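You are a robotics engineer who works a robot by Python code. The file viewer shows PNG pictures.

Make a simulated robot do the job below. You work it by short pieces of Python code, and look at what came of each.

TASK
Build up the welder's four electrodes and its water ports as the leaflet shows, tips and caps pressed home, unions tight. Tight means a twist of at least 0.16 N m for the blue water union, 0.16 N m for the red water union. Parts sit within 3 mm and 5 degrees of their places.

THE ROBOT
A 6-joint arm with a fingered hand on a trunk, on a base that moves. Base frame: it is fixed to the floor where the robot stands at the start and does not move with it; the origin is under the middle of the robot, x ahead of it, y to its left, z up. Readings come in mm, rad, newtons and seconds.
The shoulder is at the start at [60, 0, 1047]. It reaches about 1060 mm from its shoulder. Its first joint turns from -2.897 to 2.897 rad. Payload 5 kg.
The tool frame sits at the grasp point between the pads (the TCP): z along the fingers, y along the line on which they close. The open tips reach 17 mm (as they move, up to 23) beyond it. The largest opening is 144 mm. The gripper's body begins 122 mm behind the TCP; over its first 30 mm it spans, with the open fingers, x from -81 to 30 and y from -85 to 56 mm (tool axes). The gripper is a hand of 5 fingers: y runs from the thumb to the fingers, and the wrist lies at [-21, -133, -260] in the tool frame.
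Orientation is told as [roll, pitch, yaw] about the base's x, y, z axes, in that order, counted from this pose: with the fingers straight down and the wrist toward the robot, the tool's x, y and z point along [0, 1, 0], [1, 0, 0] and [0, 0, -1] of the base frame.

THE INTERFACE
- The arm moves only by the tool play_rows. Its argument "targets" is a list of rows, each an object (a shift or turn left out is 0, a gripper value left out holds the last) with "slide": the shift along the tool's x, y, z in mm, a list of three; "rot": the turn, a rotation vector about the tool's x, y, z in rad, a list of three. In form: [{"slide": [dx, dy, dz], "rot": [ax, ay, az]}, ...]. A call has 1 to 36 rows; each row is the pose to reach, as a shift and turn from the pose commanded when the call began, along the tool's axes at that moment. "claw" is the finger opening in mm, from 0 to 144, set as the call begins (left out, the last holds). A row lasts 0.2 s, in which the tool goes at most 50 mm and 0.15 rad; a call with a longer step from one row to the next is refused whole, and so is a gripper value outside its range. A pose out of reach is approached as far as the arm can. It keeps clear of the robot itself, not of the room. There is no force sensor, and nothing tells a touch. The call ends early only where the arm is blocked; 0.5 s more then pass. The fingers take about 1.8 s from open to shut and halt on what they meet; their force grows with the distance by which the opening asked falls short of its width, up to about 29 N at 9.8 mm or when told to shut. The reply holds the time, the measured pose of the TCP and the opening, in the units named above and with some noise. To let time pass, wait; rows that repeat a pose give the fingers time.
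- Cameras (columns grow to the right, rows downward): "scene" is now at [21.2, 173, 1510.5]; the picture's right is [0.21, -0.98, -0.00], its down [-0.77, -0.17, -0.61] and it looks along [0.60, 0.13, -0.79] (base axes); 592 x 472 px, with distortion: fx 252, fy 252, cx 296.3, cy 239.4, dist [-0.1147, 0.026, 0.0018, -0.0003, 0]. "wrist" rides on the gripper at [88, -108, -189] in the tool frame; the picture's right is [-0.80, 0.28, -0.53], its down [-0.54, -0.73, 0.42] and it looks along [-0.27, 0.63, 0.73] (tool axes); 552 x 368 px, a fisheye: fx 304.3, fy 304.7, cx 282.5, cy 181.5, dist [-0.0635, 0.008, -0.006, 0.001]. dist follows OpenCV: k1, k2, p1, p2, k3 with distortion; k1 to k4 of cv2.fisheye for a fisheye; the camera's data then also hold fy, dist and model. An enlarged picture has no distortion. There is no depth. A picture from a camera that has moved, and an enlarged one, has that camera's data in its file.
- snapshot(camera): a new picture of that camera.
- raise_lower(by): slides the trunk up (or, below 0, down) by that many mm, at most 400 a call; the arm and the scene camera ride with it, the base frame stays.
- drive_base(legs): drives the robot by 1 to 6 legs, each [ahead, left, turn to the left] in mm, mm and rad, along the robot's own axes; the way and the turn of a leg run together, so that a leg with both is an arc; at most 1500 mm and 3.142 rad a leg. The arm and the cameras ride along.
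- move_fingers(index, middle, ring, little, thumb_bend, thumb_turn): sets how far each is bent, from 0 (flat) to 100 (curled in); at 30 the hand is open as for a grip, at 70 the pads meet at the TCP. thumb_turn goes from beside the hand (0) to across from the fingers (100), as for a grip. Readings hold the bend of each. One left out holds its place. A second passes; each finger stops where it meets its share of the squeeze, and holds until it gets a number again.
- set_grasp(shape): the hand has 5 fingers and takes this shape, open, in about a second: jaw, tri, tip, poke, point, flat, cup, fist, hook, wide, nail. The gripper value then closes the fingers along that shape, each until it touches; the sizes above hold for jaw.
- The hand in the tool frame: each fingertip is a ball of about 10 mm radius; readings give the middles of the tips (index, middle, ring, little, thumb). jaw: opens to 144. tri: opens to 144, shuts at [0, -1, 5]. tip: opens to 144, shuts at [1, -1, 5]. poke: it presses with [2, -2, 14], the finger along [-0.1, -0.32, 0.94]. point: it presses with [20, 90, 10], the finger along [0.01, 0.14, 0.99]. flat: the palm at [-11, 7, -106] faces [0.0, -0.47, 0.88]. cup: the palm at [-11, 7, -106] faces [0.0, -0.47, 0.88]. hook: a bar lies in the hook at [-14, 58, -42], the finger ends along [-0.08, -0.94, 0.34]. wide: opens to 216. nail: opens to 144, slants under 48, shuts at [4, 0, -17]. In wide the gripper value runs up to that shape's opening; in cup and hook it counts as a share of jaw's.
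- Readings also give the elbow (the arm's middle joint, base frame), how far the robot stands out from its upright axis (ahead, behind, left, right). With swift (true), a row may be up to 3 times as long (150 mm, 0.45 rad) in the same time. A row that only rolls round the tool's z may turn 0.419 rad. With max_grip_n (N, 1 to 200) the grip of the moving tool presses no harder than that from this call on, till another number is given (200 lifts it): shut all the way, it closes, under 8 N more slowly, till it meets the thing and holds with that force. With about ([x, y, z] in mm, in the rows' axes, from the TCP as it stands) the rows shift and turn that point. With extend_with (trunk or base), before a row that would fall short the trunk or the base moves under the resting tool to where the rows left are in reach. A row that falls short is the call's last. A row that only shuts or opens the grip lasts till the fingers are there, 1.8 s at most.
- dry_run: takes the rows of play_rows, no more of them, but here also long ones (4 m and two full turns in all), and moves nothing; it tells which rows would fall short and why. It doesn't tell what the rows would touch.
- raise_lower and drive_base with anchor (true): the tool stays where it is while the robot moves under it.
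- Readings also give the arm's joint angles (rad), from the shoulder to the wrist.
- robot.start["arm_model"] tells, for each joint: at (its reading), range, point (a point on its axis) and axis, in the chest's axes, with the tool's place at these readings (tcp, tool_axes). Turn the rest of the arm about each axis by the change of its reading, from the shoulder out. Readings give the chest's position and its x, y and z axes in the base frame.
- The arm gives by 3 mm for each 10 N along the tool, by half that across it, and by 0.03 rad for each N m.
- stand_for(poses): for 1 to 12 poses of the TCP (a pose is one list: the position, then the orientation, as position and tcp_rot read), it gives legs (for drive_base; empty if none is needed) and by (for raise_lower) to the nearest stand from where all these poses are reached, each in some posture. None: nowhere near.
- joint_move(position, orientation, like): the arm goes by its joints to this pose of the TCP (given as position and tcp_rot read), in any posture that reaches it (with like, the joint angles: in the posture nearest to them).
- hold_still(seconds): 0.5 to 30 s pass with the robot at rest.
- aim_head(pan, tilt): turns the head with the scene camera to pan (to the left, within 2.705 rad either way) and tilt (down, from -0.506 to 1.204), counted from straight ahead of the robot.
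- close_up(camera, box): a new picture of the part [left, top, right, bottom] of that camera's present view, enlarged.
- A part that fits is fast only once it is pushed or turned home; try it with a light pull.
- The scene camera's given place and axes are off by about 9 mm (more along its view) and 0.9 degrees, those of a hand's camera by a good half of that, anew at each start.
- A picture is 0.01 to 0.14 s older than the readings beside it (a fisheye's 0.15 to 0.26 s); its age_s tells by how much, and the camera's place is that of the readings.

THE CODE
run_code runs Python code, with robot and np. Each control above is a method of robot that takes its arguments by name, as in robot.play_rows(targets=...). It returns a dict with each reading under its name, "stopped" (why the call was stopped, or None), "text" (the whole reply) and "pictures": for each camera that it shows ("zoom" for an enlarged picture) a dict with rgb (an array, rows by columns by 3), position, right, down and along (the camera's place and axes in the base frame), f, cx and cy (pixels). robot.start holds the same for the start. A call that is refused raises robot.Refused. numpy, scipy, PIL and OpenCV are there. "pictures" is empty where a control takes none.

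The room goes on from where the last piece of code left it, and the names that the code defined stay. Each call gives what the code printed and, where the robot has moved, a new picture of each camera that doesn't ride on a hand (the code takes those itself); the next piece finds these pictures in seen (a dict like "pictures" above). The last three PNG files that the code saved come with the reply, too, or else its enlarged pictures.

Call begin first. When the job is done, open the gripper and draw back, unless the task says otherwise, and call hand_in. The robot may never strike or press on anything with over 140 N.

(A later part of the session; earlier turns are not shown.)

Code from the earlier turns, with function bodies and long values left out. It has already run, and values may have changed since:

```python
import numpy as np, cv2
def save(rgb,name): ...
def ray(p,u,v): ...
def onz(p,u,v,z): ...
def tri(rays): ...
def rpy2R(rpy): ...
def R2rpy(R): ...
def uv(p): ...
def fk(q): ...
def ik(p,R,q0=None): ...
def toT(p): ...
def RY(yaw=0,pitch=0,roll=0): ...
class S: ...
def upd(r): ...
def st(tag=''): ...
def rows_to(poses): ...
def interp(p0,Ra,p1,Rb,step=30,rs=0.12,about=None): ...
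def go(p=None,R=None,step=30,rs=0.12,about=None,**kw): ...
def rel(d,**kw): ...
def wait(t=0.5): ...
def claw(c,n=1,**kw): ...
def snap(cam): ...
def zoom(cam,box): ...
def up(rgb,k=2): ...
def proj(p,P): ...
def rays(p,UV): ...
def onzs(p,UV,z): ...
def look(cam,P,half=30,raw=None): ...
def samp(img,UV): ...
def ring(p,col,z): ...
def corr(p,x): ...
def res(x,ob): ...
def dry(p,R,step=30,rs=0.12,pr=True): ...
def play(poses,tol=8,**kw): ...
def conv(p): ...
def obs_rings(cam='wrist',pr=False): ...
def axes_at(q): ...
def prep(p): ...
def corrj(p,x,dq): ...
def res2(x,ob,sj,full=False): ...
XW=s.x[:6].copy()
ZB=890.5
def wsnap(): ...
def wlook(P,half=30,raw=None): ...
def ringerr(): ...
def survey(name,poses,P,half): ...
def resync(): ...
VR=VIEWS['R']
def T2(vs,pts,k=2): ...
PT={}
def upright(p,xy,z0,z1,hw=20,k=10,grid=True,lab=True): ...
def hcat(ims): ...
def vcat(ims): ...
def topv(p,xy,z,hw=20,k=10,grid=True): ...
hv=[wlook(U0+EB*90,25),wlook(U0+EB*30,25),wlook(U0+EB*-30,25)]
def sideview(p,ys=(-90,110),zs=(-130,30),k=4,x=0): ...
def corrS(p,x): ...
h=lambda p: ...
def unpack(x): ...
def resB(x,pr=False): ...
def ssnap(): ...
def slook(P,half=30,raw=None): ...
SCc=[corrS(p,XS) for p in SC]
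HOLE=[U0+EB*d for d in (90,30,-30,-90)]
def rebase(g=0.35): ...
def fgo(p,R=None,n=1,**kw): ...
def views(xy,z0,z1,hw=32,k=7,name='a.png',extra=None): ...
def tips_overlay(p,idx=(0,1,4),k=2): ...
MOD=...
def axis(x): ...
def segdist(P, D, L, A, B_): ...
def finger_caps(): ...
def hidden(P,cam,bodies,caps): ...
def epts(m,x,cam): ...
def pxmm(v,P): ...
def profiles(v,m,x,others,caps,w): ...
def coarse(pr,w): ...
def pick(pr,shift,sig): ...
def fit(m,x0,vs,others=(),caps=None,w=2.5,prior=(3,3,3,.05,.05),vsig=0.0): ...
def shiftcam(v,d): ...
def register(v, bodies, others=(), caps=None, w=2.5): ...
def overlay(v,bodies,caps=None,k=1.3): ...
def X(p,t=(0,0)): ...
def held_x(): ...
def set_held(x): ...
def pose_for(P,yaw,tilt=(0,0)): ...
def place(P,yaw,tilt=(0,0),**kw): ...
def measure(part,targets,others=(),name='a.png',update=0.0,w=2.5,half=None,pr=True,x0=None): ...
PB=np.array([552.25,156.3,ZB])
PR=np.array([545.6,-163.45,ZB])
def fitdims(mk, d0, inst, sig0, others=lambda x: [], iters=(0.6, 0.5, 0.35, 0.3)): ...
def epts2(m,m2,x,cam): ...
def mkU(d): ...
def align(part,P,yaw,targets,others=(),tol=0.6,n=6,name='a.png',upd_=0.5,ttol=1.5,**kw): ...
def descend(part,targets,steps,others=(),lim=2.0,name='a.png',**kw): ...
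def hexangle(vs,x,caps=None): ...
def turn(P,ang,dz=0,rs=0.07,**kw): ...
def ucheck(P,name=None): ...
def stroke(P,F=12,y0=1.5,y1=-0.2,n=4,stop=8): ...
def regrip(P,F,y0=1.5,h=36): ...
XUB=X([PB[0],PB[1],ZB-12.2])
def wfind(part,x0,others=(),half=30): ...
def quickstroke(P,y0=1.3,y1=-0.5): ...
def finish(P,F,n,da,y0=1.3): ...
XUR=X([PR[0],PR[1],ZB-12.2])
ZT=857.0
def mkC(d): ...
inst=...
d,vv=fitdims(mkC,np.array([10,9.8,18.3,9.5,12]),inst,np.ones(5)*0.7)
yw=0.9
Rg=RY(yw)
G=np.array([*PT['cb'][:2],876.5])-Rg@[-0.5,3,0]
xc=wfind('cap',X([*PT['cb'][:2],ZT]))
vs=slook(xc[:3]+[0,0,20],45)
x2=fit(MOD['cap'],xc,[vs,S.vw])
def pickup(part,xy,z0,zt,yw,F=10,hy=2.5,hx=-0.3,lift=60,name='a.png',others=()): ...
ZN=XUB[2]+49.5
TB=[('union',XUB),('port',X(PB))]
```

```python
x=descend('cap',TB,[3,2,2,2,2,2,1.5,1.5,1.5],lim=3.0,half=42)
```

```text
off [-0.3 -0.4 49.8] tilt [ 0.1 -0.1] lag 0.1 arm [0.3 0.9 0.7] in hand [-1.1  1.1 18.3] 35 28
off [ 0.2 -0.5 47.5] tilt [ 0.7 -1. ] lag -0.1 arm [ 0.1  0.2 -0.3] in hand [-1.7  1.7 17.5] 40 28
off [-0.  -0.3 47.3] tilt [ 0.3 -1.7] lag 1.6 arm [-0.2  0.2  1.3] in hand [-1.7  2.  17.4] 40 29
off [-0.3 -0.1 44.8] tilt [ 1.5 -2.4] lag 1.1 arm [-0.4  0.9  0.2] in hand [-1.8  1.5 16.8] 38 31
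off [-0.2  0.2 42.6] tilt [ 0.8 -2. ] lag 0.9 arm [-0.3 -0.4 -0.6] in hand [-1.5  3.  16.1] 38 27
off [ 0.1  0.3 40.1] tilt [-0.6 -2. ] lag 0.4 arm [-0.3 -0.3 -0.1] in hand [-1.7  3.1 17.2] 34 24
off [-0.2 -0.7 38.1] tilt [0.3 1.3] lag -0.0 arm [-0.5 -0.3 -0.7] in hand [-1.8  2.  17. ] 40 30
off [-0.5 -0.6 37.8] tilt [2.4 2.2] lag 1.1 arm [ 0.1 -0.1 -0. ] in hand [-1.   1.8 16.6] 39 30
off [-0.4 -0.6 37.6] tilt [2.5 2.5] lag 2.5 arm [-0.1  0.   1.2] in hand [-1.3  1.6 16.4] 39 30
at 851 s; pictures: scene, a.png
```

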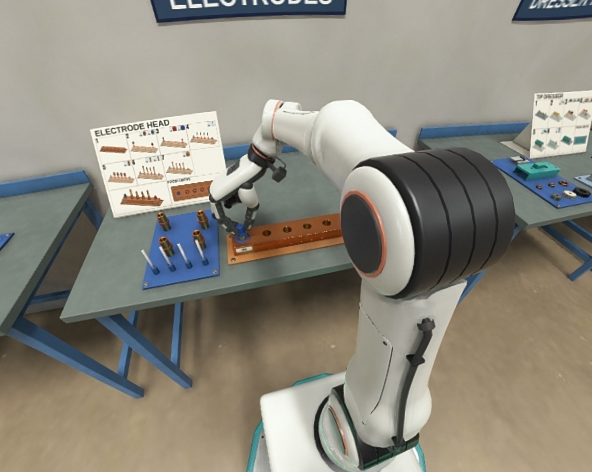

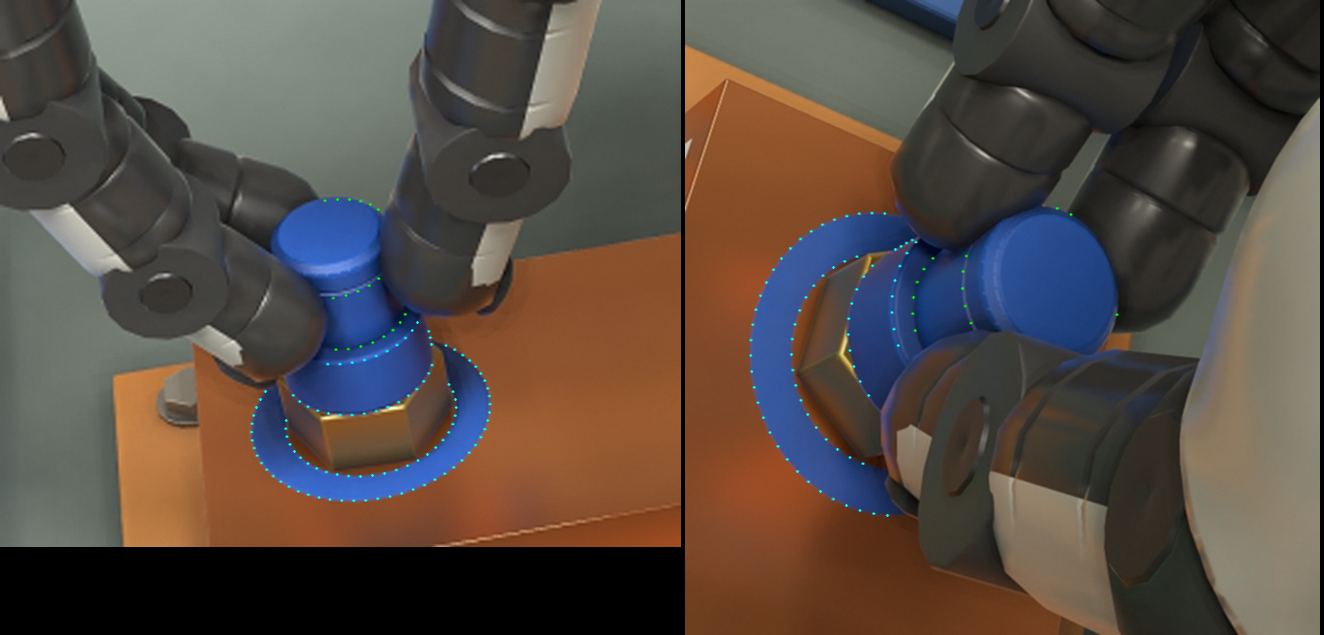

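```python
x=descend('cap',TB,[1.5,1.5],lim=5.0,half=42,name=None)
rel([0,0,-(S.cp-S.p)[2]],step=1); wait(); st()
def pulltest(part,targets,n=4,dz=1.0,**kw):
    z0=S.x[2]; c0=S.cp[2]
    for i in range(n):
        rel([0,0,dz],step=1); wait(); x=measure(part,targets,name=None,x0=S.x,pr=False,**kw); print('pull cmd %.1f'%(S.cp[2]-c0),'part rose %.1f'%(x[2]-z0),'arm',(S.p-S.cp).round(1))
        if x[2]-z0>1.2: return False
    return True
print(pulltest('cap',TB,4,half=42)); x=measure('cap',TB,x0=S.x,half=42)
```

```text
off [-0.5 -0.7 37.7] tilt [2.7 2.2] lag 1.5 arm [-0.5  0.6  1.9] in hand [-1.7  1.1 15.6] 37 29
off [-0.3 -0.5 37.6] tilt [2.5 1.9] lag 3.0 arm [-0.5  0.7  3.2] in hand [-1.8  1.1 15.5] 38 30
 p [551.52 153.51 932.6 ] rpy [-0.014  0.021  1.402] | p-cmd [ 1.24 -1.11  1.2 ] dR [-0.004 -0.003  0.002] | w 10.1 ft [11.9 11.8  4.6] [ -0.9 -17.6   3.5] z0 916.9 
pull cmd 1.0 part rose -0.1 arm [ 1.2 -1.1  0.3]
pull cmd 2.0 part rose -0.2 arm [ 0.8 -1.1 -0.6]
pull cmd 3.0 part rose -0.1 arm [ 0.9 -1.2 -1.5]
pull cmd 4.0 part rose 0.0 arm [ 1.  -1.2 -2.4]
True
part [551.93 155.43 915.97] tilt deg [1.9 4.2] | vs held [ 0.  -0.1 -0. ] | off [-0.32 -0.87 37.67] [(37, 39), (28, 28)] [(array([-0.02, -0.17]), 212), (array([-0.54, -1.46]), 143)]
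at 858 s; pictures: scene, a.png
```

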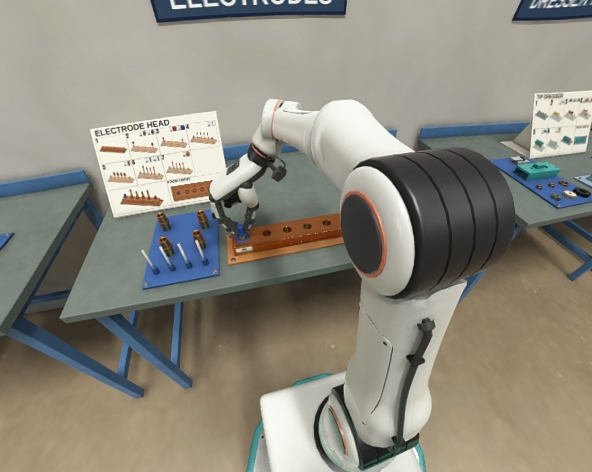

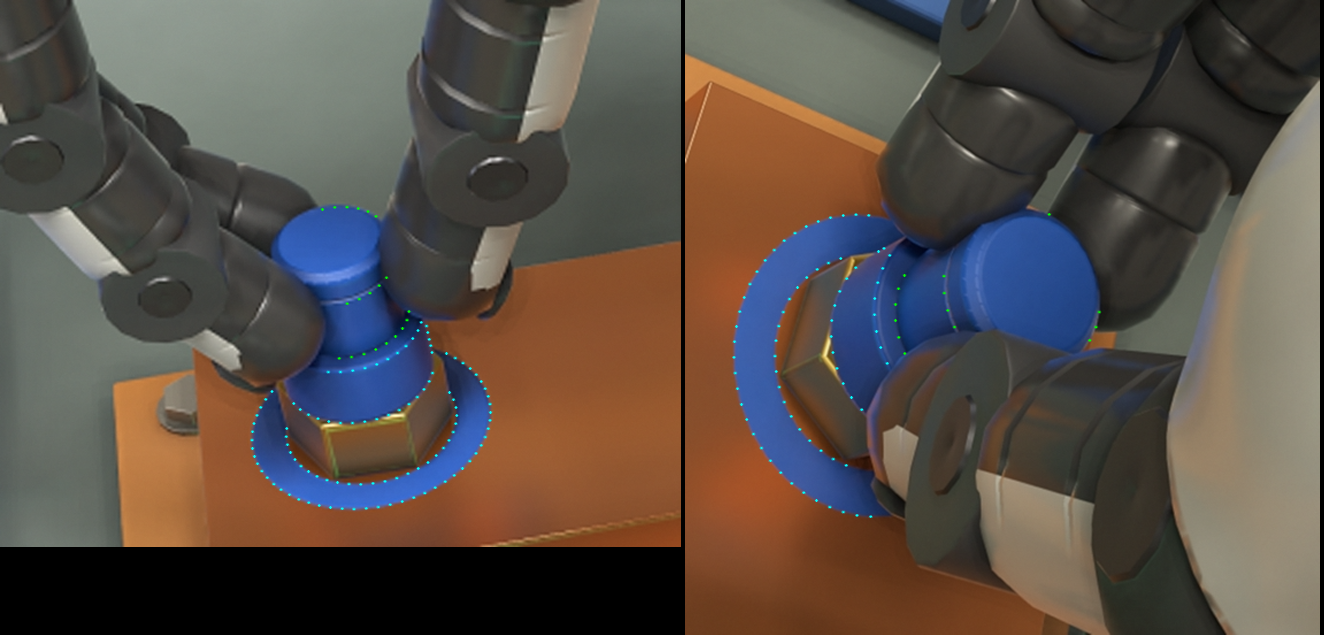

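```python
rel([0,0,-6],step=1); wait(); rel([0,0,3],step=1); claw(36); wait(0.5); rel([0,0,25],step=6); wait()
x=measure('cap',TB,x0=X([PB[0],PB[1],916.1]),half=42,name='b.png'); XCB=x
rel([0,0,30],step=10); fgo([560,-200,1000],1.1,step=25); rebase()
yw=0.9; Rg=RY(yw); G=np.array([*PT['cr'][:2],876.5])-Rg@[-0.5,2,0]
fgo(G+[0,0,90],yw,step=20,rs=0.1); rebase(); fgo(G+[0,0,30],yw,step=10); rebase(); st()
xc=wfind('cap',X([*PT['cr'][:2],ZT])); vs=slook(xc[:3]+[0,0,20],45)
x2=fit(MOD['cap'],xc,[vs,S.vw],prior=(3,3,.3,.005,.005)); print(x2[:3],np.degrees(x2[3:]),S.fq)
save(hcat([overlay(v,[(MOD['cap'],x2)],k=0.9) for v in (vs,S.vw)]),'a.png')
```

```text
part [551.98 156.18 916.15] tilt deg [2.4 0.6] | vs held [-0.3 -0.1  0.1] | off [-0.27 -0.12 37.85] [(115, 115), (103, 103)] [(array([ 0.03, -0.14]), 249), (array([ 0.26, -1.53]), 192)]
 p [ 574.24 -282.58  907.9 ] rpy [0.002 0.003 0.899] | p-cmd [-0.15  0.38  0.91] dR [-0.001  0.002 -0.001] | w 36.2 ft [12.  27.5  5.3] [ -0.1 -29.1   4.6] z0 917.6 
wrist finds cap [ 575.7 -281.4  857. ] d [-0.4  0.5] [(87, 87)]
[ 575.055 -281.626  858.219] [ 0.253 -0.046] [(113, 115), (87, 87)]
at 875 s; pictures: scene, b.png, a.png
```

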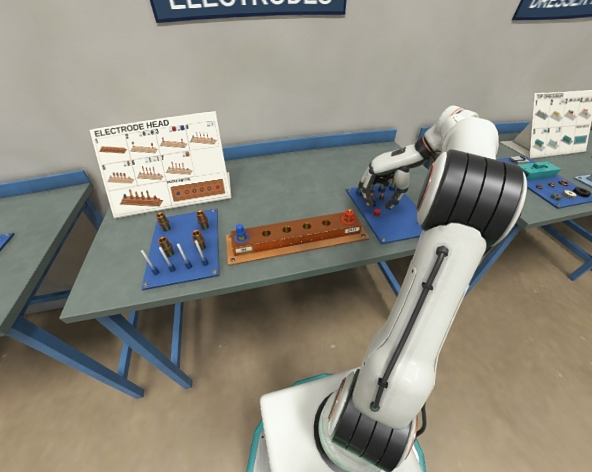

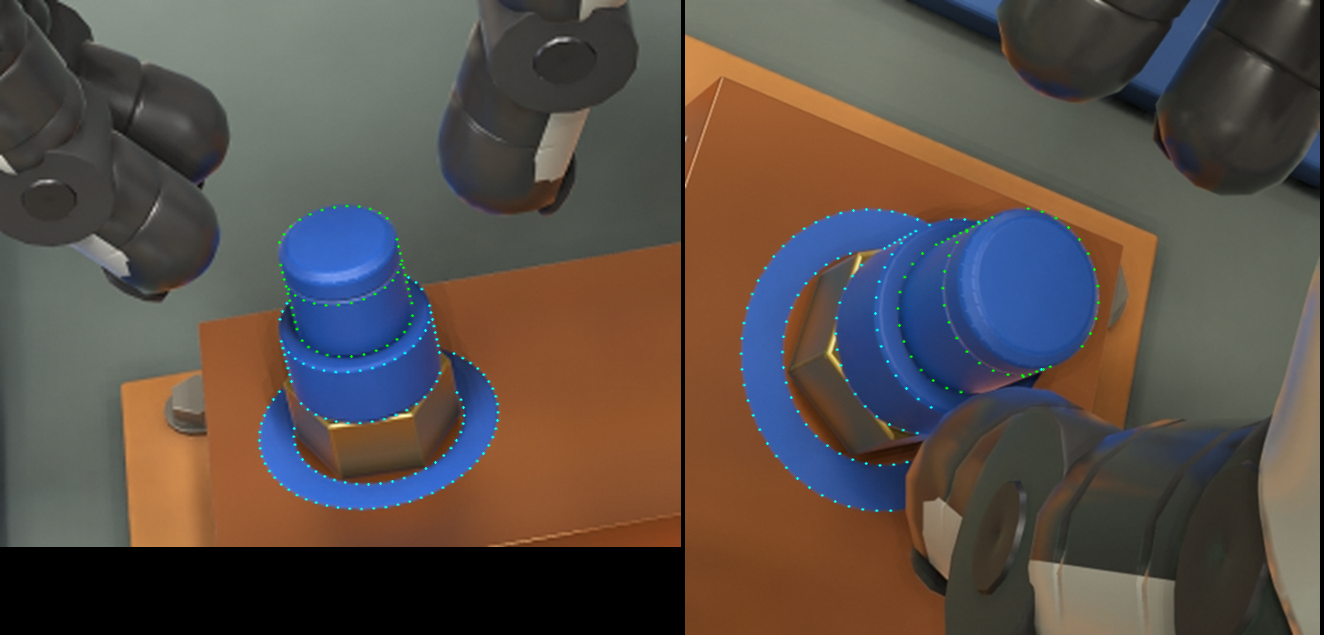

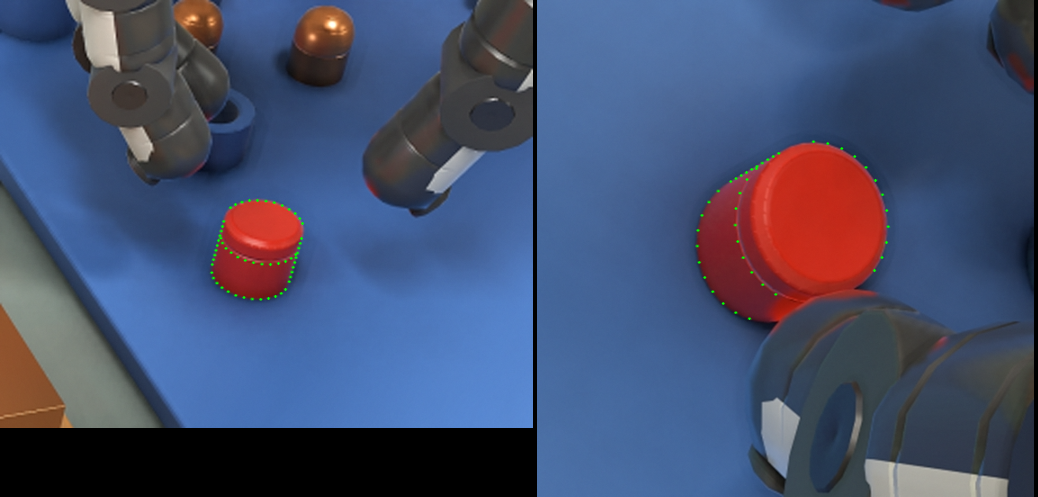

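```python
x=pickup('cap',[575.7,-281.6],ZT,876.5,0.9,hy=2,lift=50,name=None)
place([575,-275,965],0.9,step=12); TRU=[('union',XUR),('port',X(PR))]
place([PR[0],PR[1],ZN+30],1.2,step=15); rebase(); place([PR[0],PR[1],ZN+12],1.2,step=8); rebase()
x=measure('cap',TRU,update=0.7,name=None,half=42); print(S.hp,S.ha)
x=align('cap',[PR[0],PR[1],ZN+3],1.2,TRU,half=42,ttol=2.5)
```

```text
at grip p [ 574.22 -283.31  875.9 ] rpy [-0.004 -0.001  0.9  ] | p-cmd [-0.   -0.33 -0.6 ] dR [-0.002 -0.004 -0.   ] | w 36.2 ft [12.  27.5  5.3] [ -0.1 -29.1   4.6] z0 917.6 
closed w 10.9 [[12.0, 15.1, 5.0], [-12.2, 15.2, 4.7], [0.0, -17.1, 4.3]]
lifted w 9.2 [[12.2, 14.6, 5.5], [-11.4, 14.3, 5.8], [0.0, -17.1, 4.3]]
part [ 573.16 -281.97  908.56] tilt deg [ 1.3 -1.4] | vs held [-1.3 -0.7  1.8] | off  [(42, 42), (39, 39)] [None, None]
[ 0.227  0.637 17.339] [-0.037 -0.004 -0.999]
part [ 546.22 -162.27  938.89] tilt deg [-0.6 -1. ] | vs held [ 1.1  1.6 -1.5] | off [ 0.62  1.18 60.59] [(42, 42), (30, 30)] [(array([-0.26, -0.14]), 288), (array([-0.04,  0.17]), 242)]
[-0.065  1.987 18.384] [-0.039 -0.018 -0.999]
part [ 545.91 -163.54  930.79] tilt deg [-0.8 -0.2] | vs held [-0.3 -0.5  0.2] | off [ 0.31 -0.09 52.49] [(40, 40), (34, 34)] [(array([-0.26, -0.11]), 274), (array([ 0.  , -0.34]), 214)]
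 p [ 544.74 -164.46  949.  ] rpy [-0.042  0.009  1.204] | p-cmd [ 0.46  0.25 -0.2 ] dR [ 0.007 -0.006  0.004] | w 10.3 ft [12.7 14.2  6.1] [  0.1 -17.4   3.7] z0 917.6
at 893 s; pictures: scene, a.png
```

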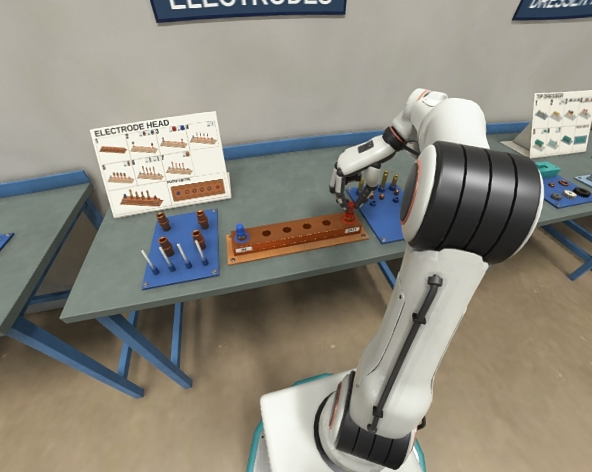

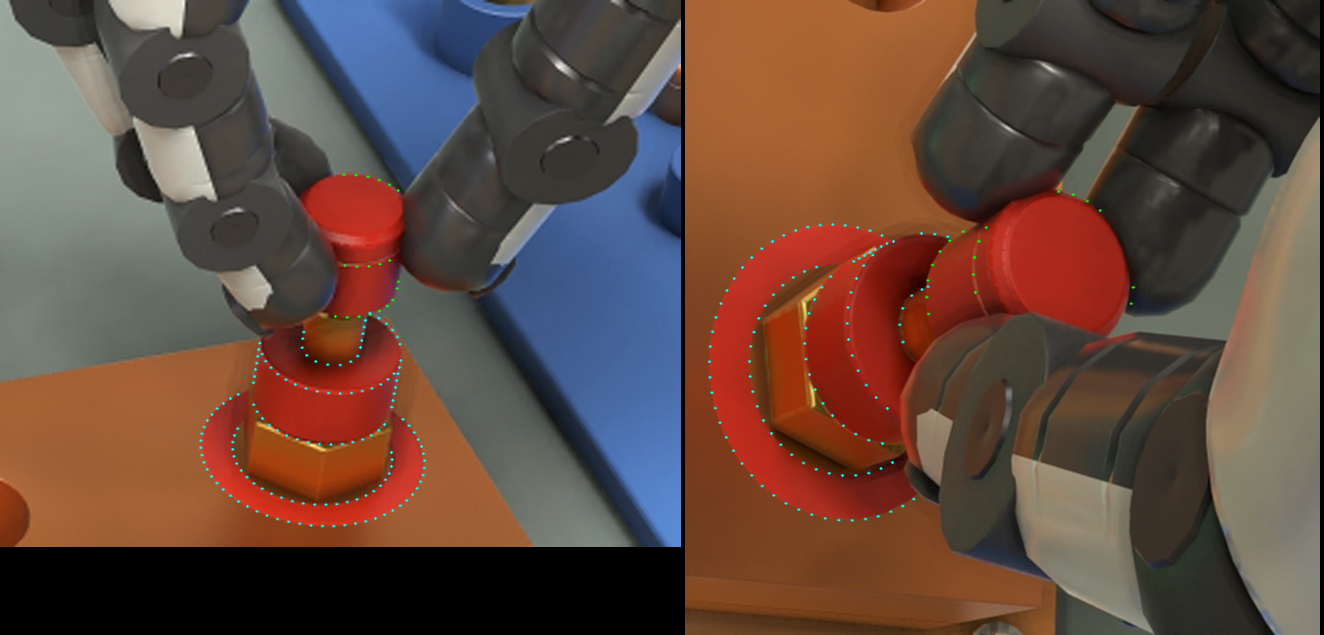

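```python
def align(part,P,yaw,targets,others=(),tol=0.6,n=6,name='a.png',upd_=0.5,ttol=1.5,fixa=False,**kw):
    P=np.array(P,float)
    for i in range(n):
        place(P,yaw,step=4,rs=0.03); ha=S.ha.copy()
        x=measure(part,targets,others,name=None,update=upd_,**kw); e=x[:3]-P
        if fixa: S.ha=ha
        if np.hypot(*e[:2])<tol and abs(e[2])<1.6 and (fixa or np.degrees(np.hypot(*x[3:]))<ttol): break
        rebase(0.5)
    if name: save(hcat([overlay(v,[(MOD[part],x)]+[(MOD[n_],x_) for n_,x_ in targets],k=1.15) for v in (S.vs,S.vw)]),name)
    st(); return x
S.ha=np.array([-0.01,-0.005,-1.]); S.ha/=np.linalg.norm(S.ha)
x=align('cap',[PR[0],PR[1],ZN+3],1.2,TRU,half=42,fixa=True,name=None)
x=descend('cap',TRU,[3,2,2,2,2,2,1.5,1.5,1.5,1.5,1.5],lim=5.0,half=42)
```

```text
part [ 545.04 -163.08  930.87] tilt deg [ 0.4 -0.1] | vs held [ 0.4 -0.1 -0.5] | off [-0.56  0.37 52.57] [(40, 40), (32, 32)] [(array([-0.2 , -0.11]), 271), (array([-0.29, -0.24]), 199)]
part [ 545.06 -163.08  930.93] tilt deg [ 0.3 -0.3] | vs held [ 0.2 -0.  -0.2] | off [-0.54  0.37 52.63] [(41, 41), (32, 32)] [(array([-0.2 , -0.11]), 270), (array([-0.15, -0.26]), 200)]
part [ 545.41 -163.76  930.99] tilt deg [0.3 0.6] | vs held [0.2 1.  1.1] | off [-0.19 -0.31 52.69] [(42, 42), (30, 30)] [(array([-0.17, -0.12]), 267), (array([-0.55, -0.63]), 200)]
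 p [ 544.04 -166.03  948.5 ] rpy [-0.016  0.005  1.194] | p-cmd [-0.47 -1.22 -0.96] dR [-0.002 -0.006 -0.006] | w 10.3 ft [12.7 14.2  6.1] [  0.1 -17.4   3.7] z0 917.6 
off [-0.4 -0.8 49.3] tilt [ 0.6 -0.1] lag -0.4 arm [-0.2 -0.3 -0.8] in hand [-0.2  1.2 18.1] 40 34
off [ 0.3 -0.6 48. ] tilt [ 1.8 -1.5] lag 0.3 arm [ 0.7 -0.4  0.6] in hand [ 0.1  1.5 18.8] 41 31
off [ 0.2 -0.3 45.4] tilt [ 2.1 -0.3] lag -0.3 arm [-0.3 -0.9 -0.7] in hand [-0.5  2.4 18.1] 40 29
off [-0.  -0.3 43.5] tilt [ 2.4 -0.3] lag -0.2 arm [-0.4 -0.4  0.3] in hand [-0.6  2.  19. ] 40 28
off [-0.1 -0.4 41.4] tilt [1.7 0.3] lag -0.3 arm [-0.2 -1.  -1. ] in hand [-0.1  2.3 17.8] 41 30
off [-0.3 -0.4 39.6] tilt [ 3.7 -1. ] lag -0.1 arm [ 0.4 -1.  -0.8] in hand [ 0.7  2.  17.7] 37 32
off [-0.3  0.  38.6] tilt [ 4.1 -2.5] lag 0.4 arm [ 0.1 -0.3 -0.9] in hand [ 0.3  1.8 17.2] 36 32
off [-0.1  0.1 38.4] tilt [ 3.2 -2.8] lag 1.7 arm [ 0.2 -0.3  0.1] in hand [ 0.2  2.  16.9] 37 32
off [ 0.1 -0.2 37.6] tilt [ 2.5 -2.2] lag 2.4 arm [ 0.8 -0.6  0.2] in hand [ 0.5  1.9 16.3] 35 29
off [-0.2 -0.2 37.7] tilt [ 2.4 -1.9] lag 4.1 arm [-0.2  0.5  1.3] in hand [-0.5  1.1 15.8] 35 30
off [ 0.3  0.3 37.7] tilt [ 1.2 -2. ] lag 5.5 arm [-0.2  0.3  2.4] in hand [-0.8  1.9 15.4] 36 28
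at 909 s; pictures: scene, a.png
```

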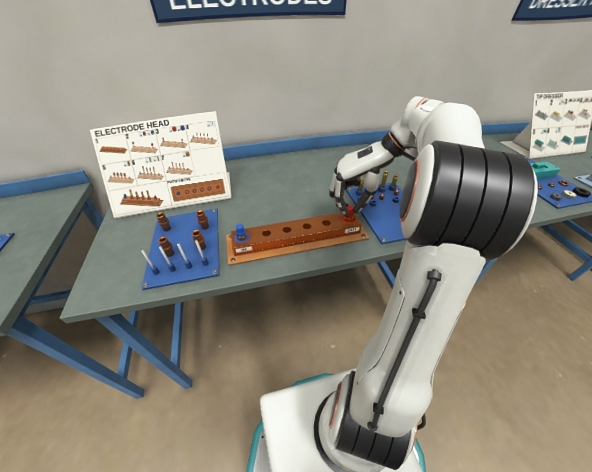

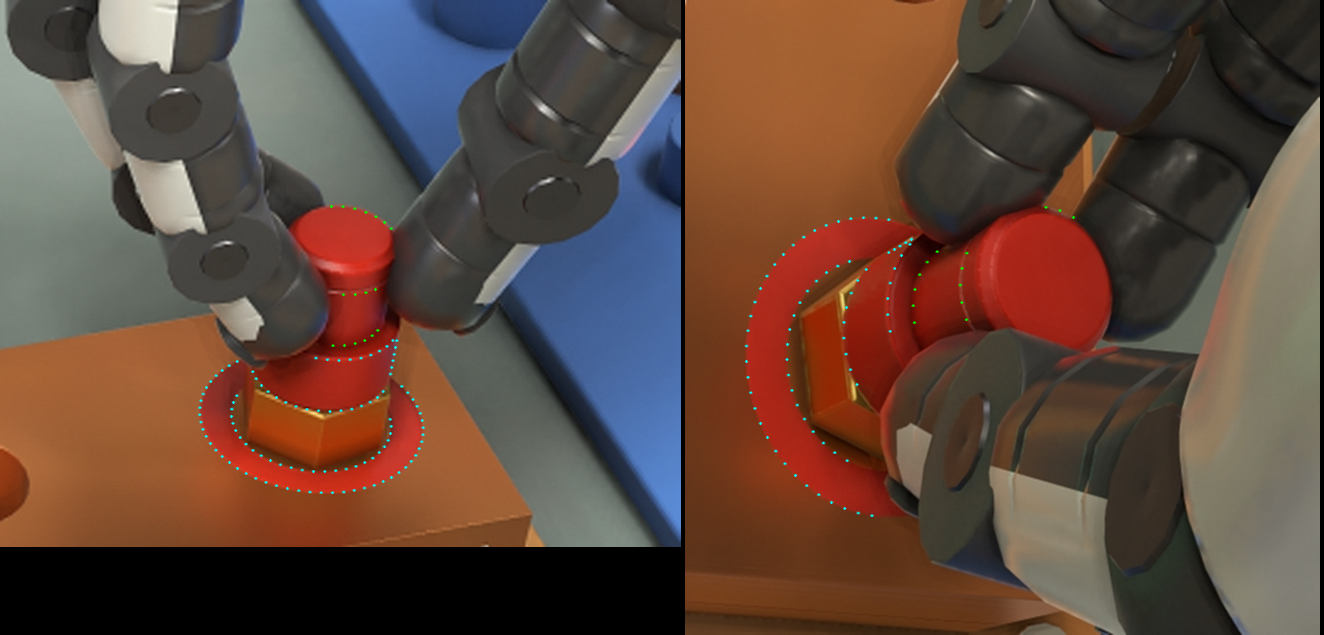

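```python
rel([0,0,-1],step=1); wait(); rel([0,0,4],step=1); wait(); x=measure('cap',TRU,x0=S.x,half=42,name=None)
print(pulltest('cap',TRU,3,half=42))
rel([0,0,-6],step=1); wait(); rel([0,0,3],step=1); claw(36); wait(0.5); rel([0,0,25],step=6); wait()
x=measure('cap',TRU,x0=X([PR[0],PR[1],916.1]),half=42,name=None); rel([0,0,40],step=10)
ims=[S.vs['rgb']]
for v,H in ((hv[0],HOLE[0]),(hv[1],HOLE[1])):
    ims.append(vcat([topv(v,H,ZB,16,9),topv(v,H,ZB-26,16,9)]))
    d=v['position']-H; print(d,d[2]/np.hypot(*d[:2]))
save(hcat(ims),'a.png')
```

```text
part [ 545.87 -163.5   916.  ] tilt deg [ 1.7 -1.2] | vs held [-0.1 -0.3 -0. ] | off [ 0.27 -0.05 37.7 ] [(36, 39), (29, 29)] [(array([-0.12, -0.1 ]), 214), (array([-0.59, -0.22]), 150)]
pull cmd 1.0 part rose -0.1 arm [-0.1 -0.1 -0.2]
pull cmd 2.0 part rose 0.2 arm [-0.  -0.2 -0.9]
pull cmd 3.0 part rose 0.2 arm [ 1.  -0.5 -1.5]
True
part [ 545.4  -163.4   916.44] tilt deg [ 1.2 -0.6] | vs held [-0.2  0.   0.3] | off [-0.2   0.05 38.14] [(114, 115), (105, 105)] [(array([-0.2 , -0.13]), 250), (array([-0.54,  0.34]), 190)]
[-37.504  29.272 249.856] 5.251815104684156
[-36.26   89.259 249.856] 2.5933858847980353
at 921 s; pictures: scene, a.png
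```

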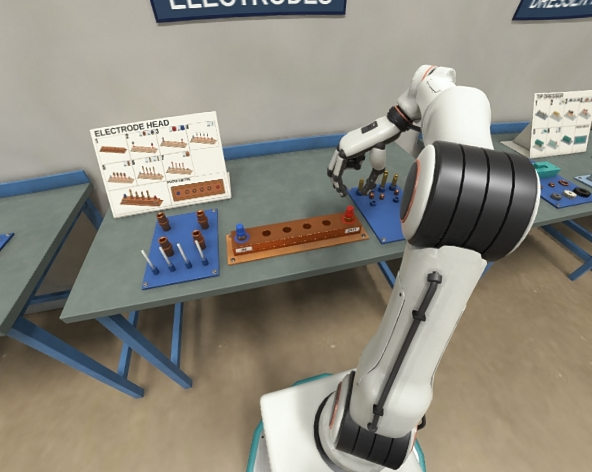

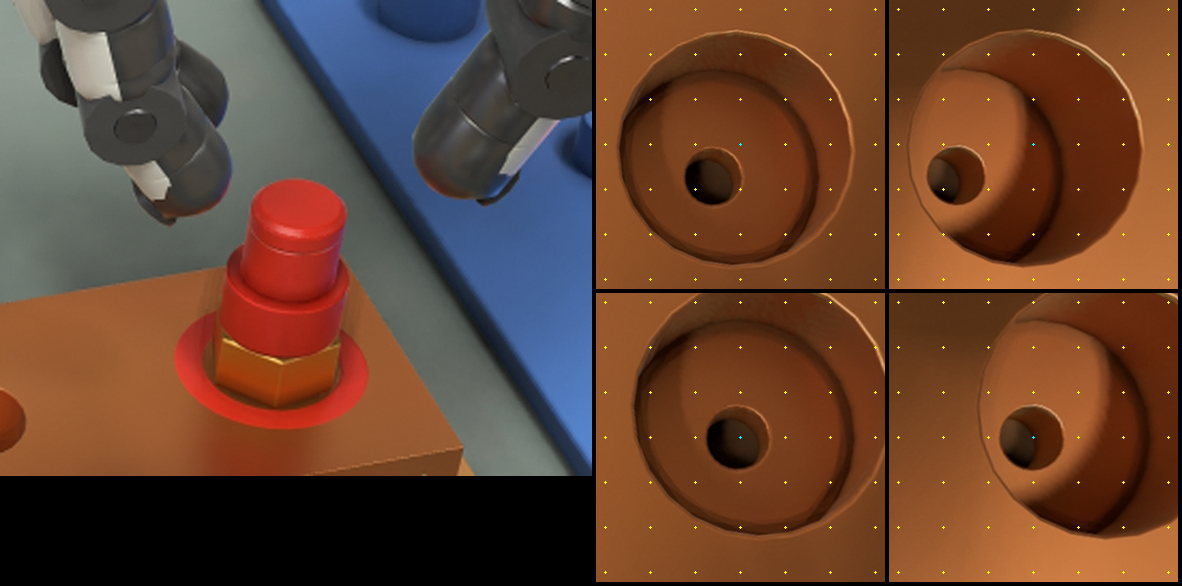

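```python
MOD['tube']=dict(cyl=[(3,0,91.3,1)],circ=[(2.8,0.3,'front'),(2.8,91.4,'back'),(1.45,92,'full')],H=92)
MOD['hole']=dict(cyl=[(30,-34,-0.2,0)],circ=[(13,0,'full')],H=0)
fgo([560,0,1030],1.0,step=25); rebase()
upd(robot.set_grasp(shape='tip')); claw(22,max_grip_n=8); wait(1); st()
yw=1.0; Rg=RY(yw); G=np.array([*PT['t1'][:2],946.])
fgo([540,200,1020],yw,step=20); rebase(); fgo(G+[0,0,50],yw,step=15); rebase(); fgo(G+[0,0,25],yw,step=10); rebase(); st(); print(S.q,S.r['elbow'])
def find2(part,x0,half=55,others=(),name='a.png',prior=(3,3,1,.01,.01),k=1.0,dz=None):
    C=x0[:3]+[0,0,MOD[part]['H']*0.7 if dz is None else dz]; vs=[slook(C,half),wlook(C,half*0.8)]
    x=fit(MOD[part],x0,vs,others,prior=prior); print('found',part,x[:3].round(1),np.degrees(x[3:]).round(1),'top',(x[:3]+axis(x)*MOD[part]['H']).round(1),S.fq); S.vs,S.vw=vs; S.x=x
    if name:
        ims=[overlay(v,[(MOD[part],x)],k=k) for v in vs]; save(hcat(ims),name)
    return x
def stand(xy,r,h): return (dict(cyl=[(r,0,h,0)]),X([xy[0],xy[1],ZT-1]),0)
x=find2('tube',X([*PT['t1'][:2],857.8]),others=[stand(PT['t1'],8,26)])
```

```text
p [ 561.43   -0.93 1030.7 ] rpy [ 0.001 -0.009  0.995] | p-cmd [ 0.93 -0.6   0.45] dR [ 0.006 -0.004 -0.003] | w 23.3 ft [ 0.6 20.2  5.3] [  0.2 -21.8   3.4] z0 919.3 
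 p [509.47 268.   970.5 ] rpy [-0.006  0.001  1.002] | p-cmd [-0.2   0.6  -0.33] dR [-0.003 -0.003  0.001] | w 23.3 ft [ 0.6 20.2  5.3] [  0.2 -21.8   3.4] z0 918.0 
[-0.34  -0.082  0.     1.852  0.208  1.047 -1.159] [112.0, 104.7, 1271.5]
found tube [513.6 268.2 855. ] [-0.7 -0.2] top [512.4 267.9 947. ] [(163, 163), (135, 138)]
at 935 s; pictures: scene, a.png
```

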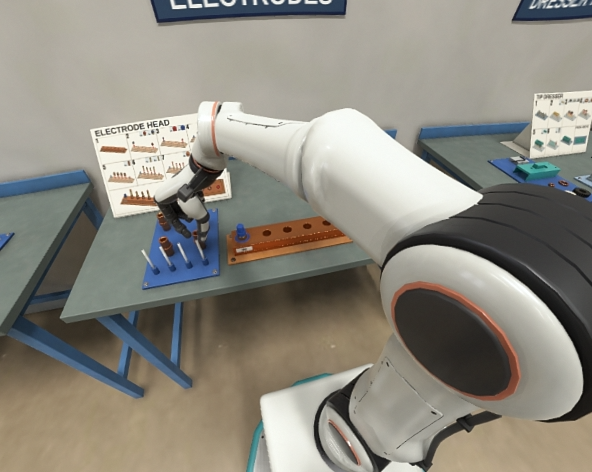

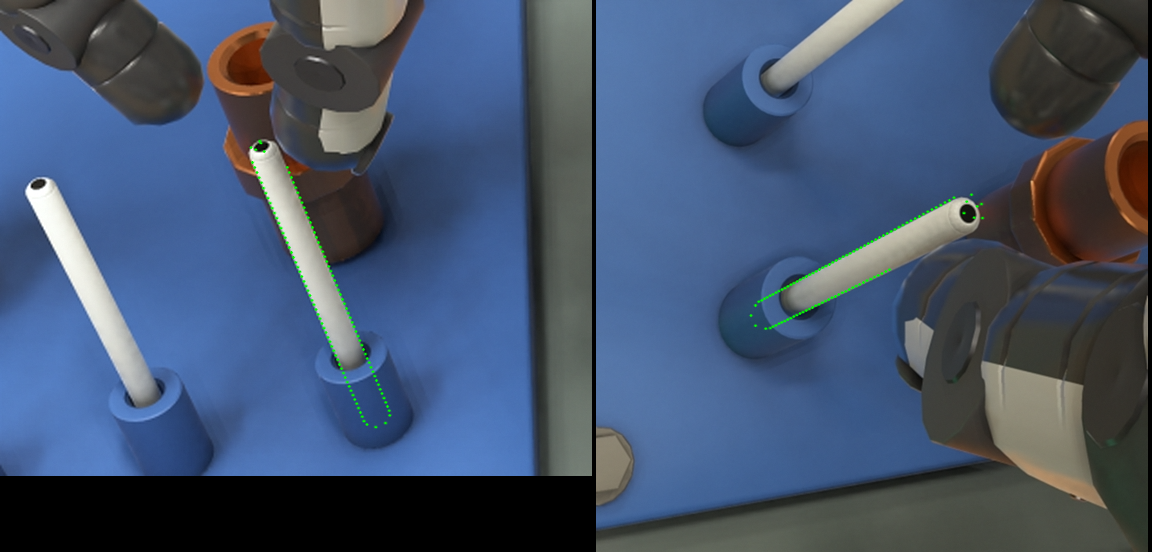

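```python
x0=X([*PT['t1'][:2],857.8]); oth=[stand(PT['t1'],8,26)]
for v in (S.vs,S.vw): print(fit(MOD['tube'],x0,[v],oth,prior=(3,3,.02,.003,.003))[:3],S.fq)
def wtop(part,x0,oth,half=30):
    v=wlook(x0[:3]+[0,0,MOD[part]['H']-15],half); x=fit(MOD[part],x0,[v],oth,prior=(3,3,0.02,.002,.002)); S.vw=v
    top=x[:3]+axis(x)*MOD[part]['H']; print('wrist top',top.round(1),'in tool',(S.R.T@(top-S.p)).round(1),S.fq); return x,top
fgo(G,yw,step=5,n=2); st(); x,top=wtop('tube',x0,oth)
vs=slook(G,40); save(hcat([tips_overlay(vs,(0,4),1),tips_overlay(S.vw,(0,4),1)]),'a.png'); print(S.ft[[0,4]])
```

```text
[509.44  267.095 857.8  ] [(170, 170)]
[509.842 266.945 857.8  ] [(142, 142)]
 p [508.55 268.07 946.1 ] rpy [ 0.005 -0.001  0.994] | p-cmd [-1.22  1.    0.1 ] dR [ 0.004  0.004 -0.006] | w 23.3 ft [ 0.6 20.2  5.3] [  0.2 -21.8   3.4] z0 918.0 
wrist top [509.5 266.  949.8] in tool [-1.9 -1.2 -3.7] [(123, 123)]
[[  0.6  20.2   5.3]
 [  0.2 -21.8   3.4]]
at 938 s; pictures: scene, a.png
```

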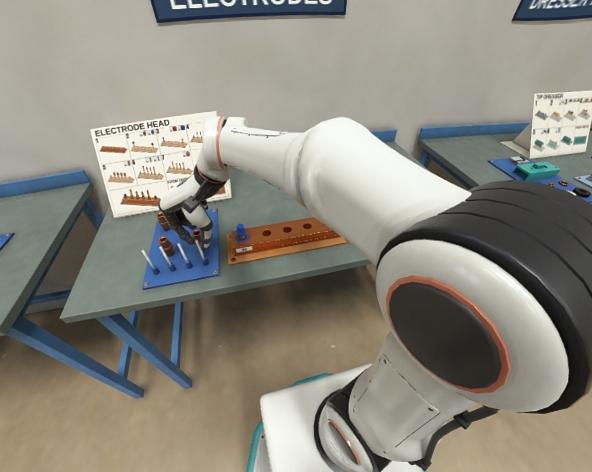

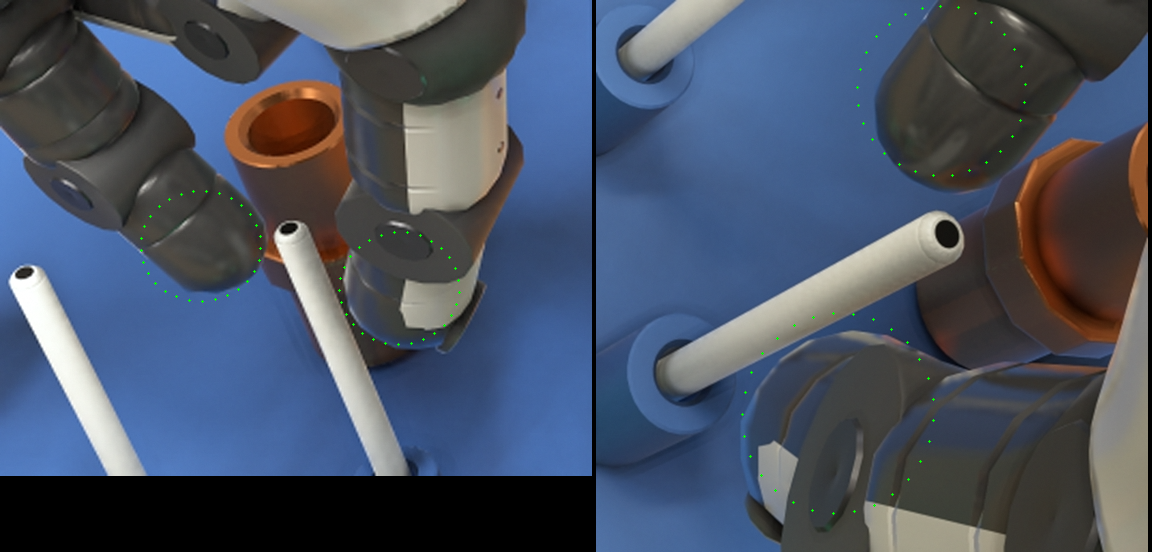

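```python
rel(S.R@[-1.0,0,0]); wait(); x,top=wtop('tube',x0,oth)
claw(0,max_grip_n=6); wait(1.0); print(S.w,S.ft[[0,4]].tolist())
v=wlook(x0[:3]+[0,0,70],36); x=fit(MOD['tube'],x,[v],oth,prior=(1,1,0.05,.03,.03)); top=x[:3]+axis(x)*92; print(x[:3],np.degrees(x[3:]),S.R.T@(top-S.p),S.fq)
vs=slook(G-[0,0,20],50); save(hcat([overlay(vs,[(MOD['tube'],x)],k=1),overlay(v,[(MOD['tube'],x)],k=1)]),'a.png')
```

```text
wrist top [510.3 266.6 949.8] in tool [ 2.   0.5 -4. ] [(172, 172)]
2.9 [[2.1, 10.4, 6.0], [0.1, -11.8, 3.4]]
[510.134 266.393 857.8  ] [-0.4    0.382] [ 2.464  0.625 -4.383] [(87, 87)]
at 942 s; pictures: scene, a.png
```

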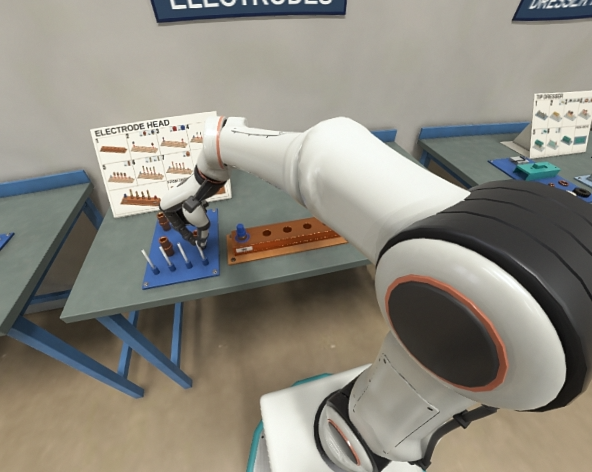

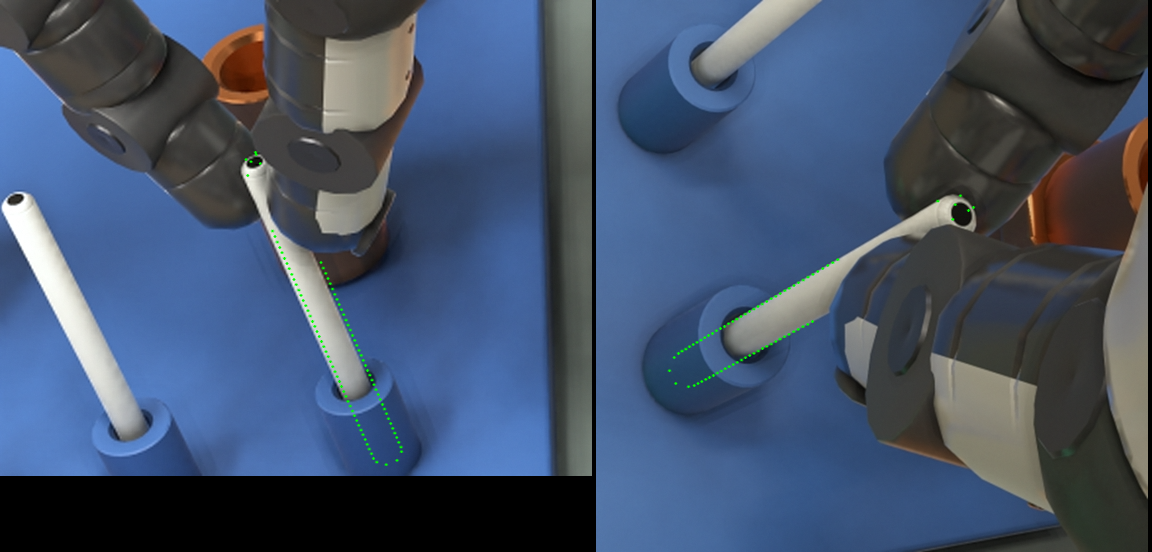

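```python
set_held(x); print(S.hp,S.ha)
def wheld(part,oth=(),half=40,dz=55,prior=(2,2,1,.03,.03)):
    x0=held_x(); v=wlook(x0[:3]+axis(x0)*dz,half); x=fit(MOD[part],x0,[v],oth,prior=prior); S.vw=v
    print('in tool: bottom',(S.R.T@(x[:3]-S.p)).round(1),'top',(S.R.T@(x[:3]+axis(x)*MOD[part]['H']-S.p)).round(1),'w',S.w,S.ft[[0,4]].tolist(),S.fq); return x
rel([0,0,12],step=2); wait(1.5); x=wheld('tube',oth)
rel([0,0,8],step=2); wait(2); x=wheld('tube',oth)
save(overlay(S.vw,[(MOD['tube'],x)],k=1),'a.png')
```

```text
[ 1.131  0.37  87.607] [ 0.014  0.003 -1.   ]
in tool: bottom [ 1.9 -1.3 87.6] top [ 3.8 -0.6 -4.4] w 2.9 [[2.1, 10.4, 6.0], [0.1, -11.8, 3.4]] [(131, 131)]
in tool: bottom [ 2.6 -0.9 87.7] top [ 4.9 -1.3 -4.2] w 2.9 [[2.1, 10.4, 6.0], [0.1, -11.8, 3.4]] [(180, 180)]
at 948 s; pictures: scene, a.png
```

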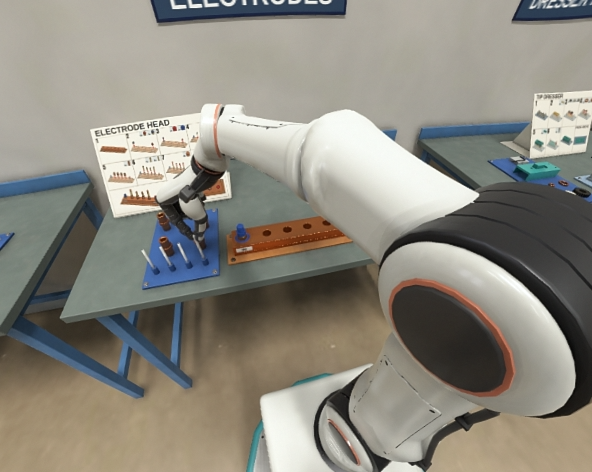

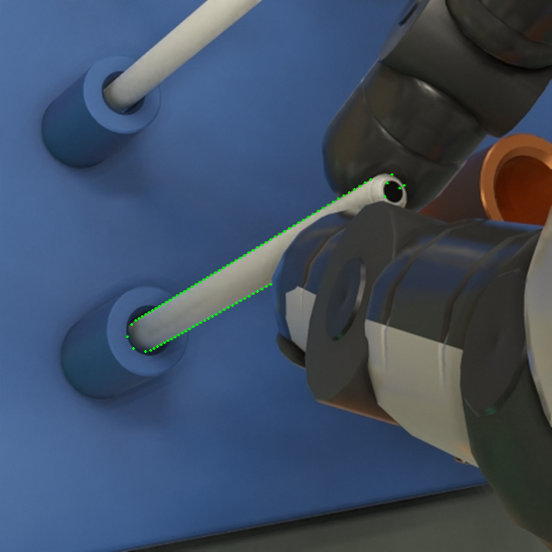

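```python
go(S.cp+[0,0,-19.5]+S.R@[-1.0,0,0],step=7); x=wheld('tube',oth); claw(22); wait(0.5); st()
x,top=wtop('tube',x0,oth); vs=slook(G-[0,0,20],50); save(hcat([tips_overlay(vs,(0,4),1),tips_overlay(S.vw,(0,4),1)]),'a.png')
```

```text
in tool: bottom [ 1.2 -0.5 87.7] top [ 3.  -0.7 -4.3] w 2.9 [[2.1, 10.4, 6.0], [0.1, -11.8, 3.4]] [(94, 94)]
 p [511.38 265.73 946.8 ] rpy [ 0.005 -0.001  0.994] | p-cmd [-0.07 -0.26  0.31] dR [ 0.004  0.004 -0.006] | w 23.3 ft [ 0.5 20.8  6.6] [  0.6 -22.2   4. ] z0 918.0 
wrist top [509.8 264.9 949.8] in tool [ 0.9 -1.5 -3. ] [(97, 144)]
at 951 s; pictures: scene, a.png
```

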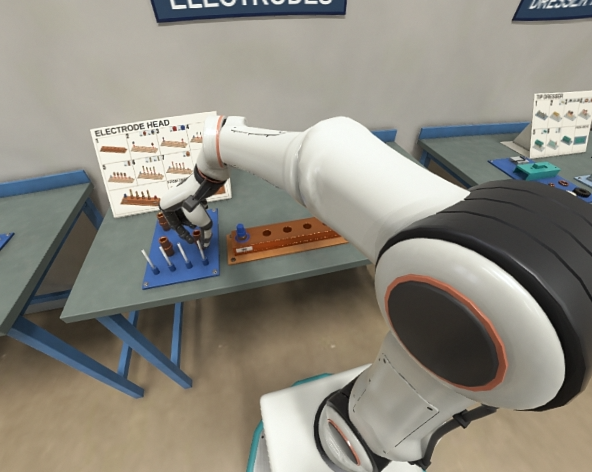

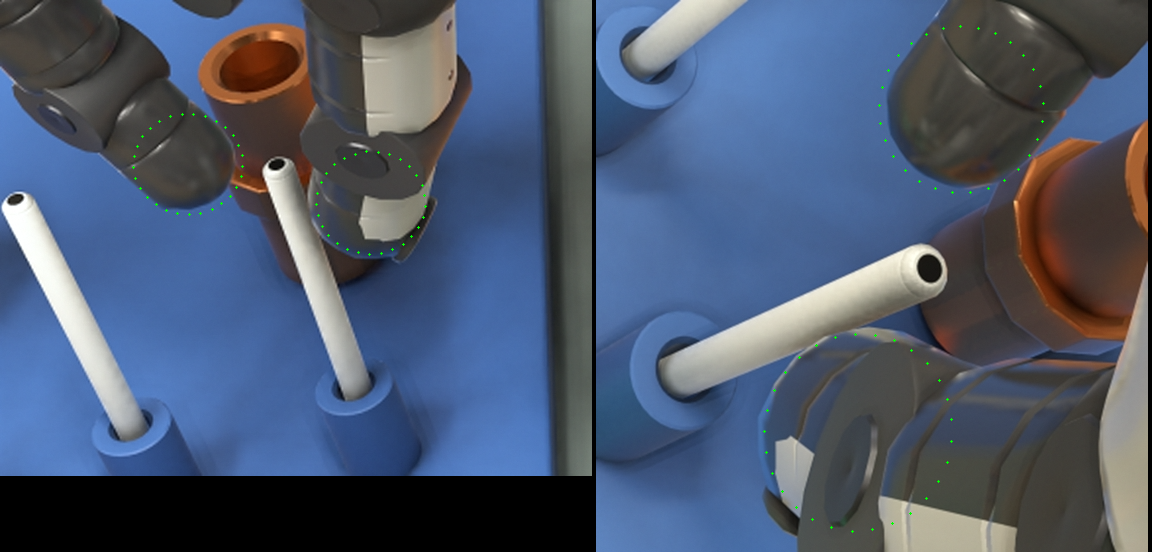

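```python
raw=wsnap(); c=proj(raw,S.p+S.R@[0,0,12])[0]; BOXW=[c[0]-34,c[1]-34,c[0]+34,c[1]+34]
def wfix(): return corr(zoom('wrist',BOXW),XW)
def dot(v):
    im=v['rgb'].astype(int); wh=(im.min(2)>120).astype(np.uint8); fl=cv2.morphologyEx(wh,cv2.MORPH_CLOSE,np.ones((35,35),np.uint8))
    n,lab,stt,cen=cv2.connectedComponentsWithStats(((im.max(2)<70)&(fl>0)).astype(np.uint8))
    good=[i for i in range(1,n) if 150<stt[i,4]<1200 and stt[i,4]>0.65*stt[i,2]*stt[i,3]]
    return [(cen[i].round(1),stt[i,4]) for i in good]
claw(0,max_grip_n=8); wait(0.7); ims=[]
for dz,tw in ((0,0.5),(0,3),(8,0.5),(8,0.5),(0,4)):
    if dz: rel([0,0,dz],step=3)
    wait(tw); v=wfix(); ims.append(v['rgb']); print(S.r['t'],S.w,S.ft[[0,4]].tolist(),dot(v),'px/mm',round(pxmm(v,S.p),1))
save(hcat([i[60:460,60:500] for i in (ims[0],ims[2],ims[4])]),'a.png')
```

```text
954.2 1.5 [[2.3, 9.3, 6.5], [-1.0, -12.4, 4.0]] [(array([329.9, 222.4]), np.int32(467))] px/mm 9.4
957.2 1.5 [[2.3, 9.3, 6.5], [-1.0, -12.4, 4.0]] [(array([329.8, 222.3]), np.int32(475))] px/mm 9.4
958.5 1.5 [[2.3, 9.3, 6.5], [-1.0, -12.4, 4.0]] [(array([330. , 222.3]), np.int32(462))] px/mm 9.4
960.1 1.5 [[2.3, 9.3, 6.5], [-1.0, -12.4, 4.0]] [(array([330., 222.]), np.int32(444))] px/mm 9.5
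964.1 1.9 [[2.3, 9.3, 6.5], [1.3, -12.6, 4.3]] [(array([328.5, 222. ]), np.int32(485))] px/mm 9.5
at 964 s; pictures: scene, a.png
```

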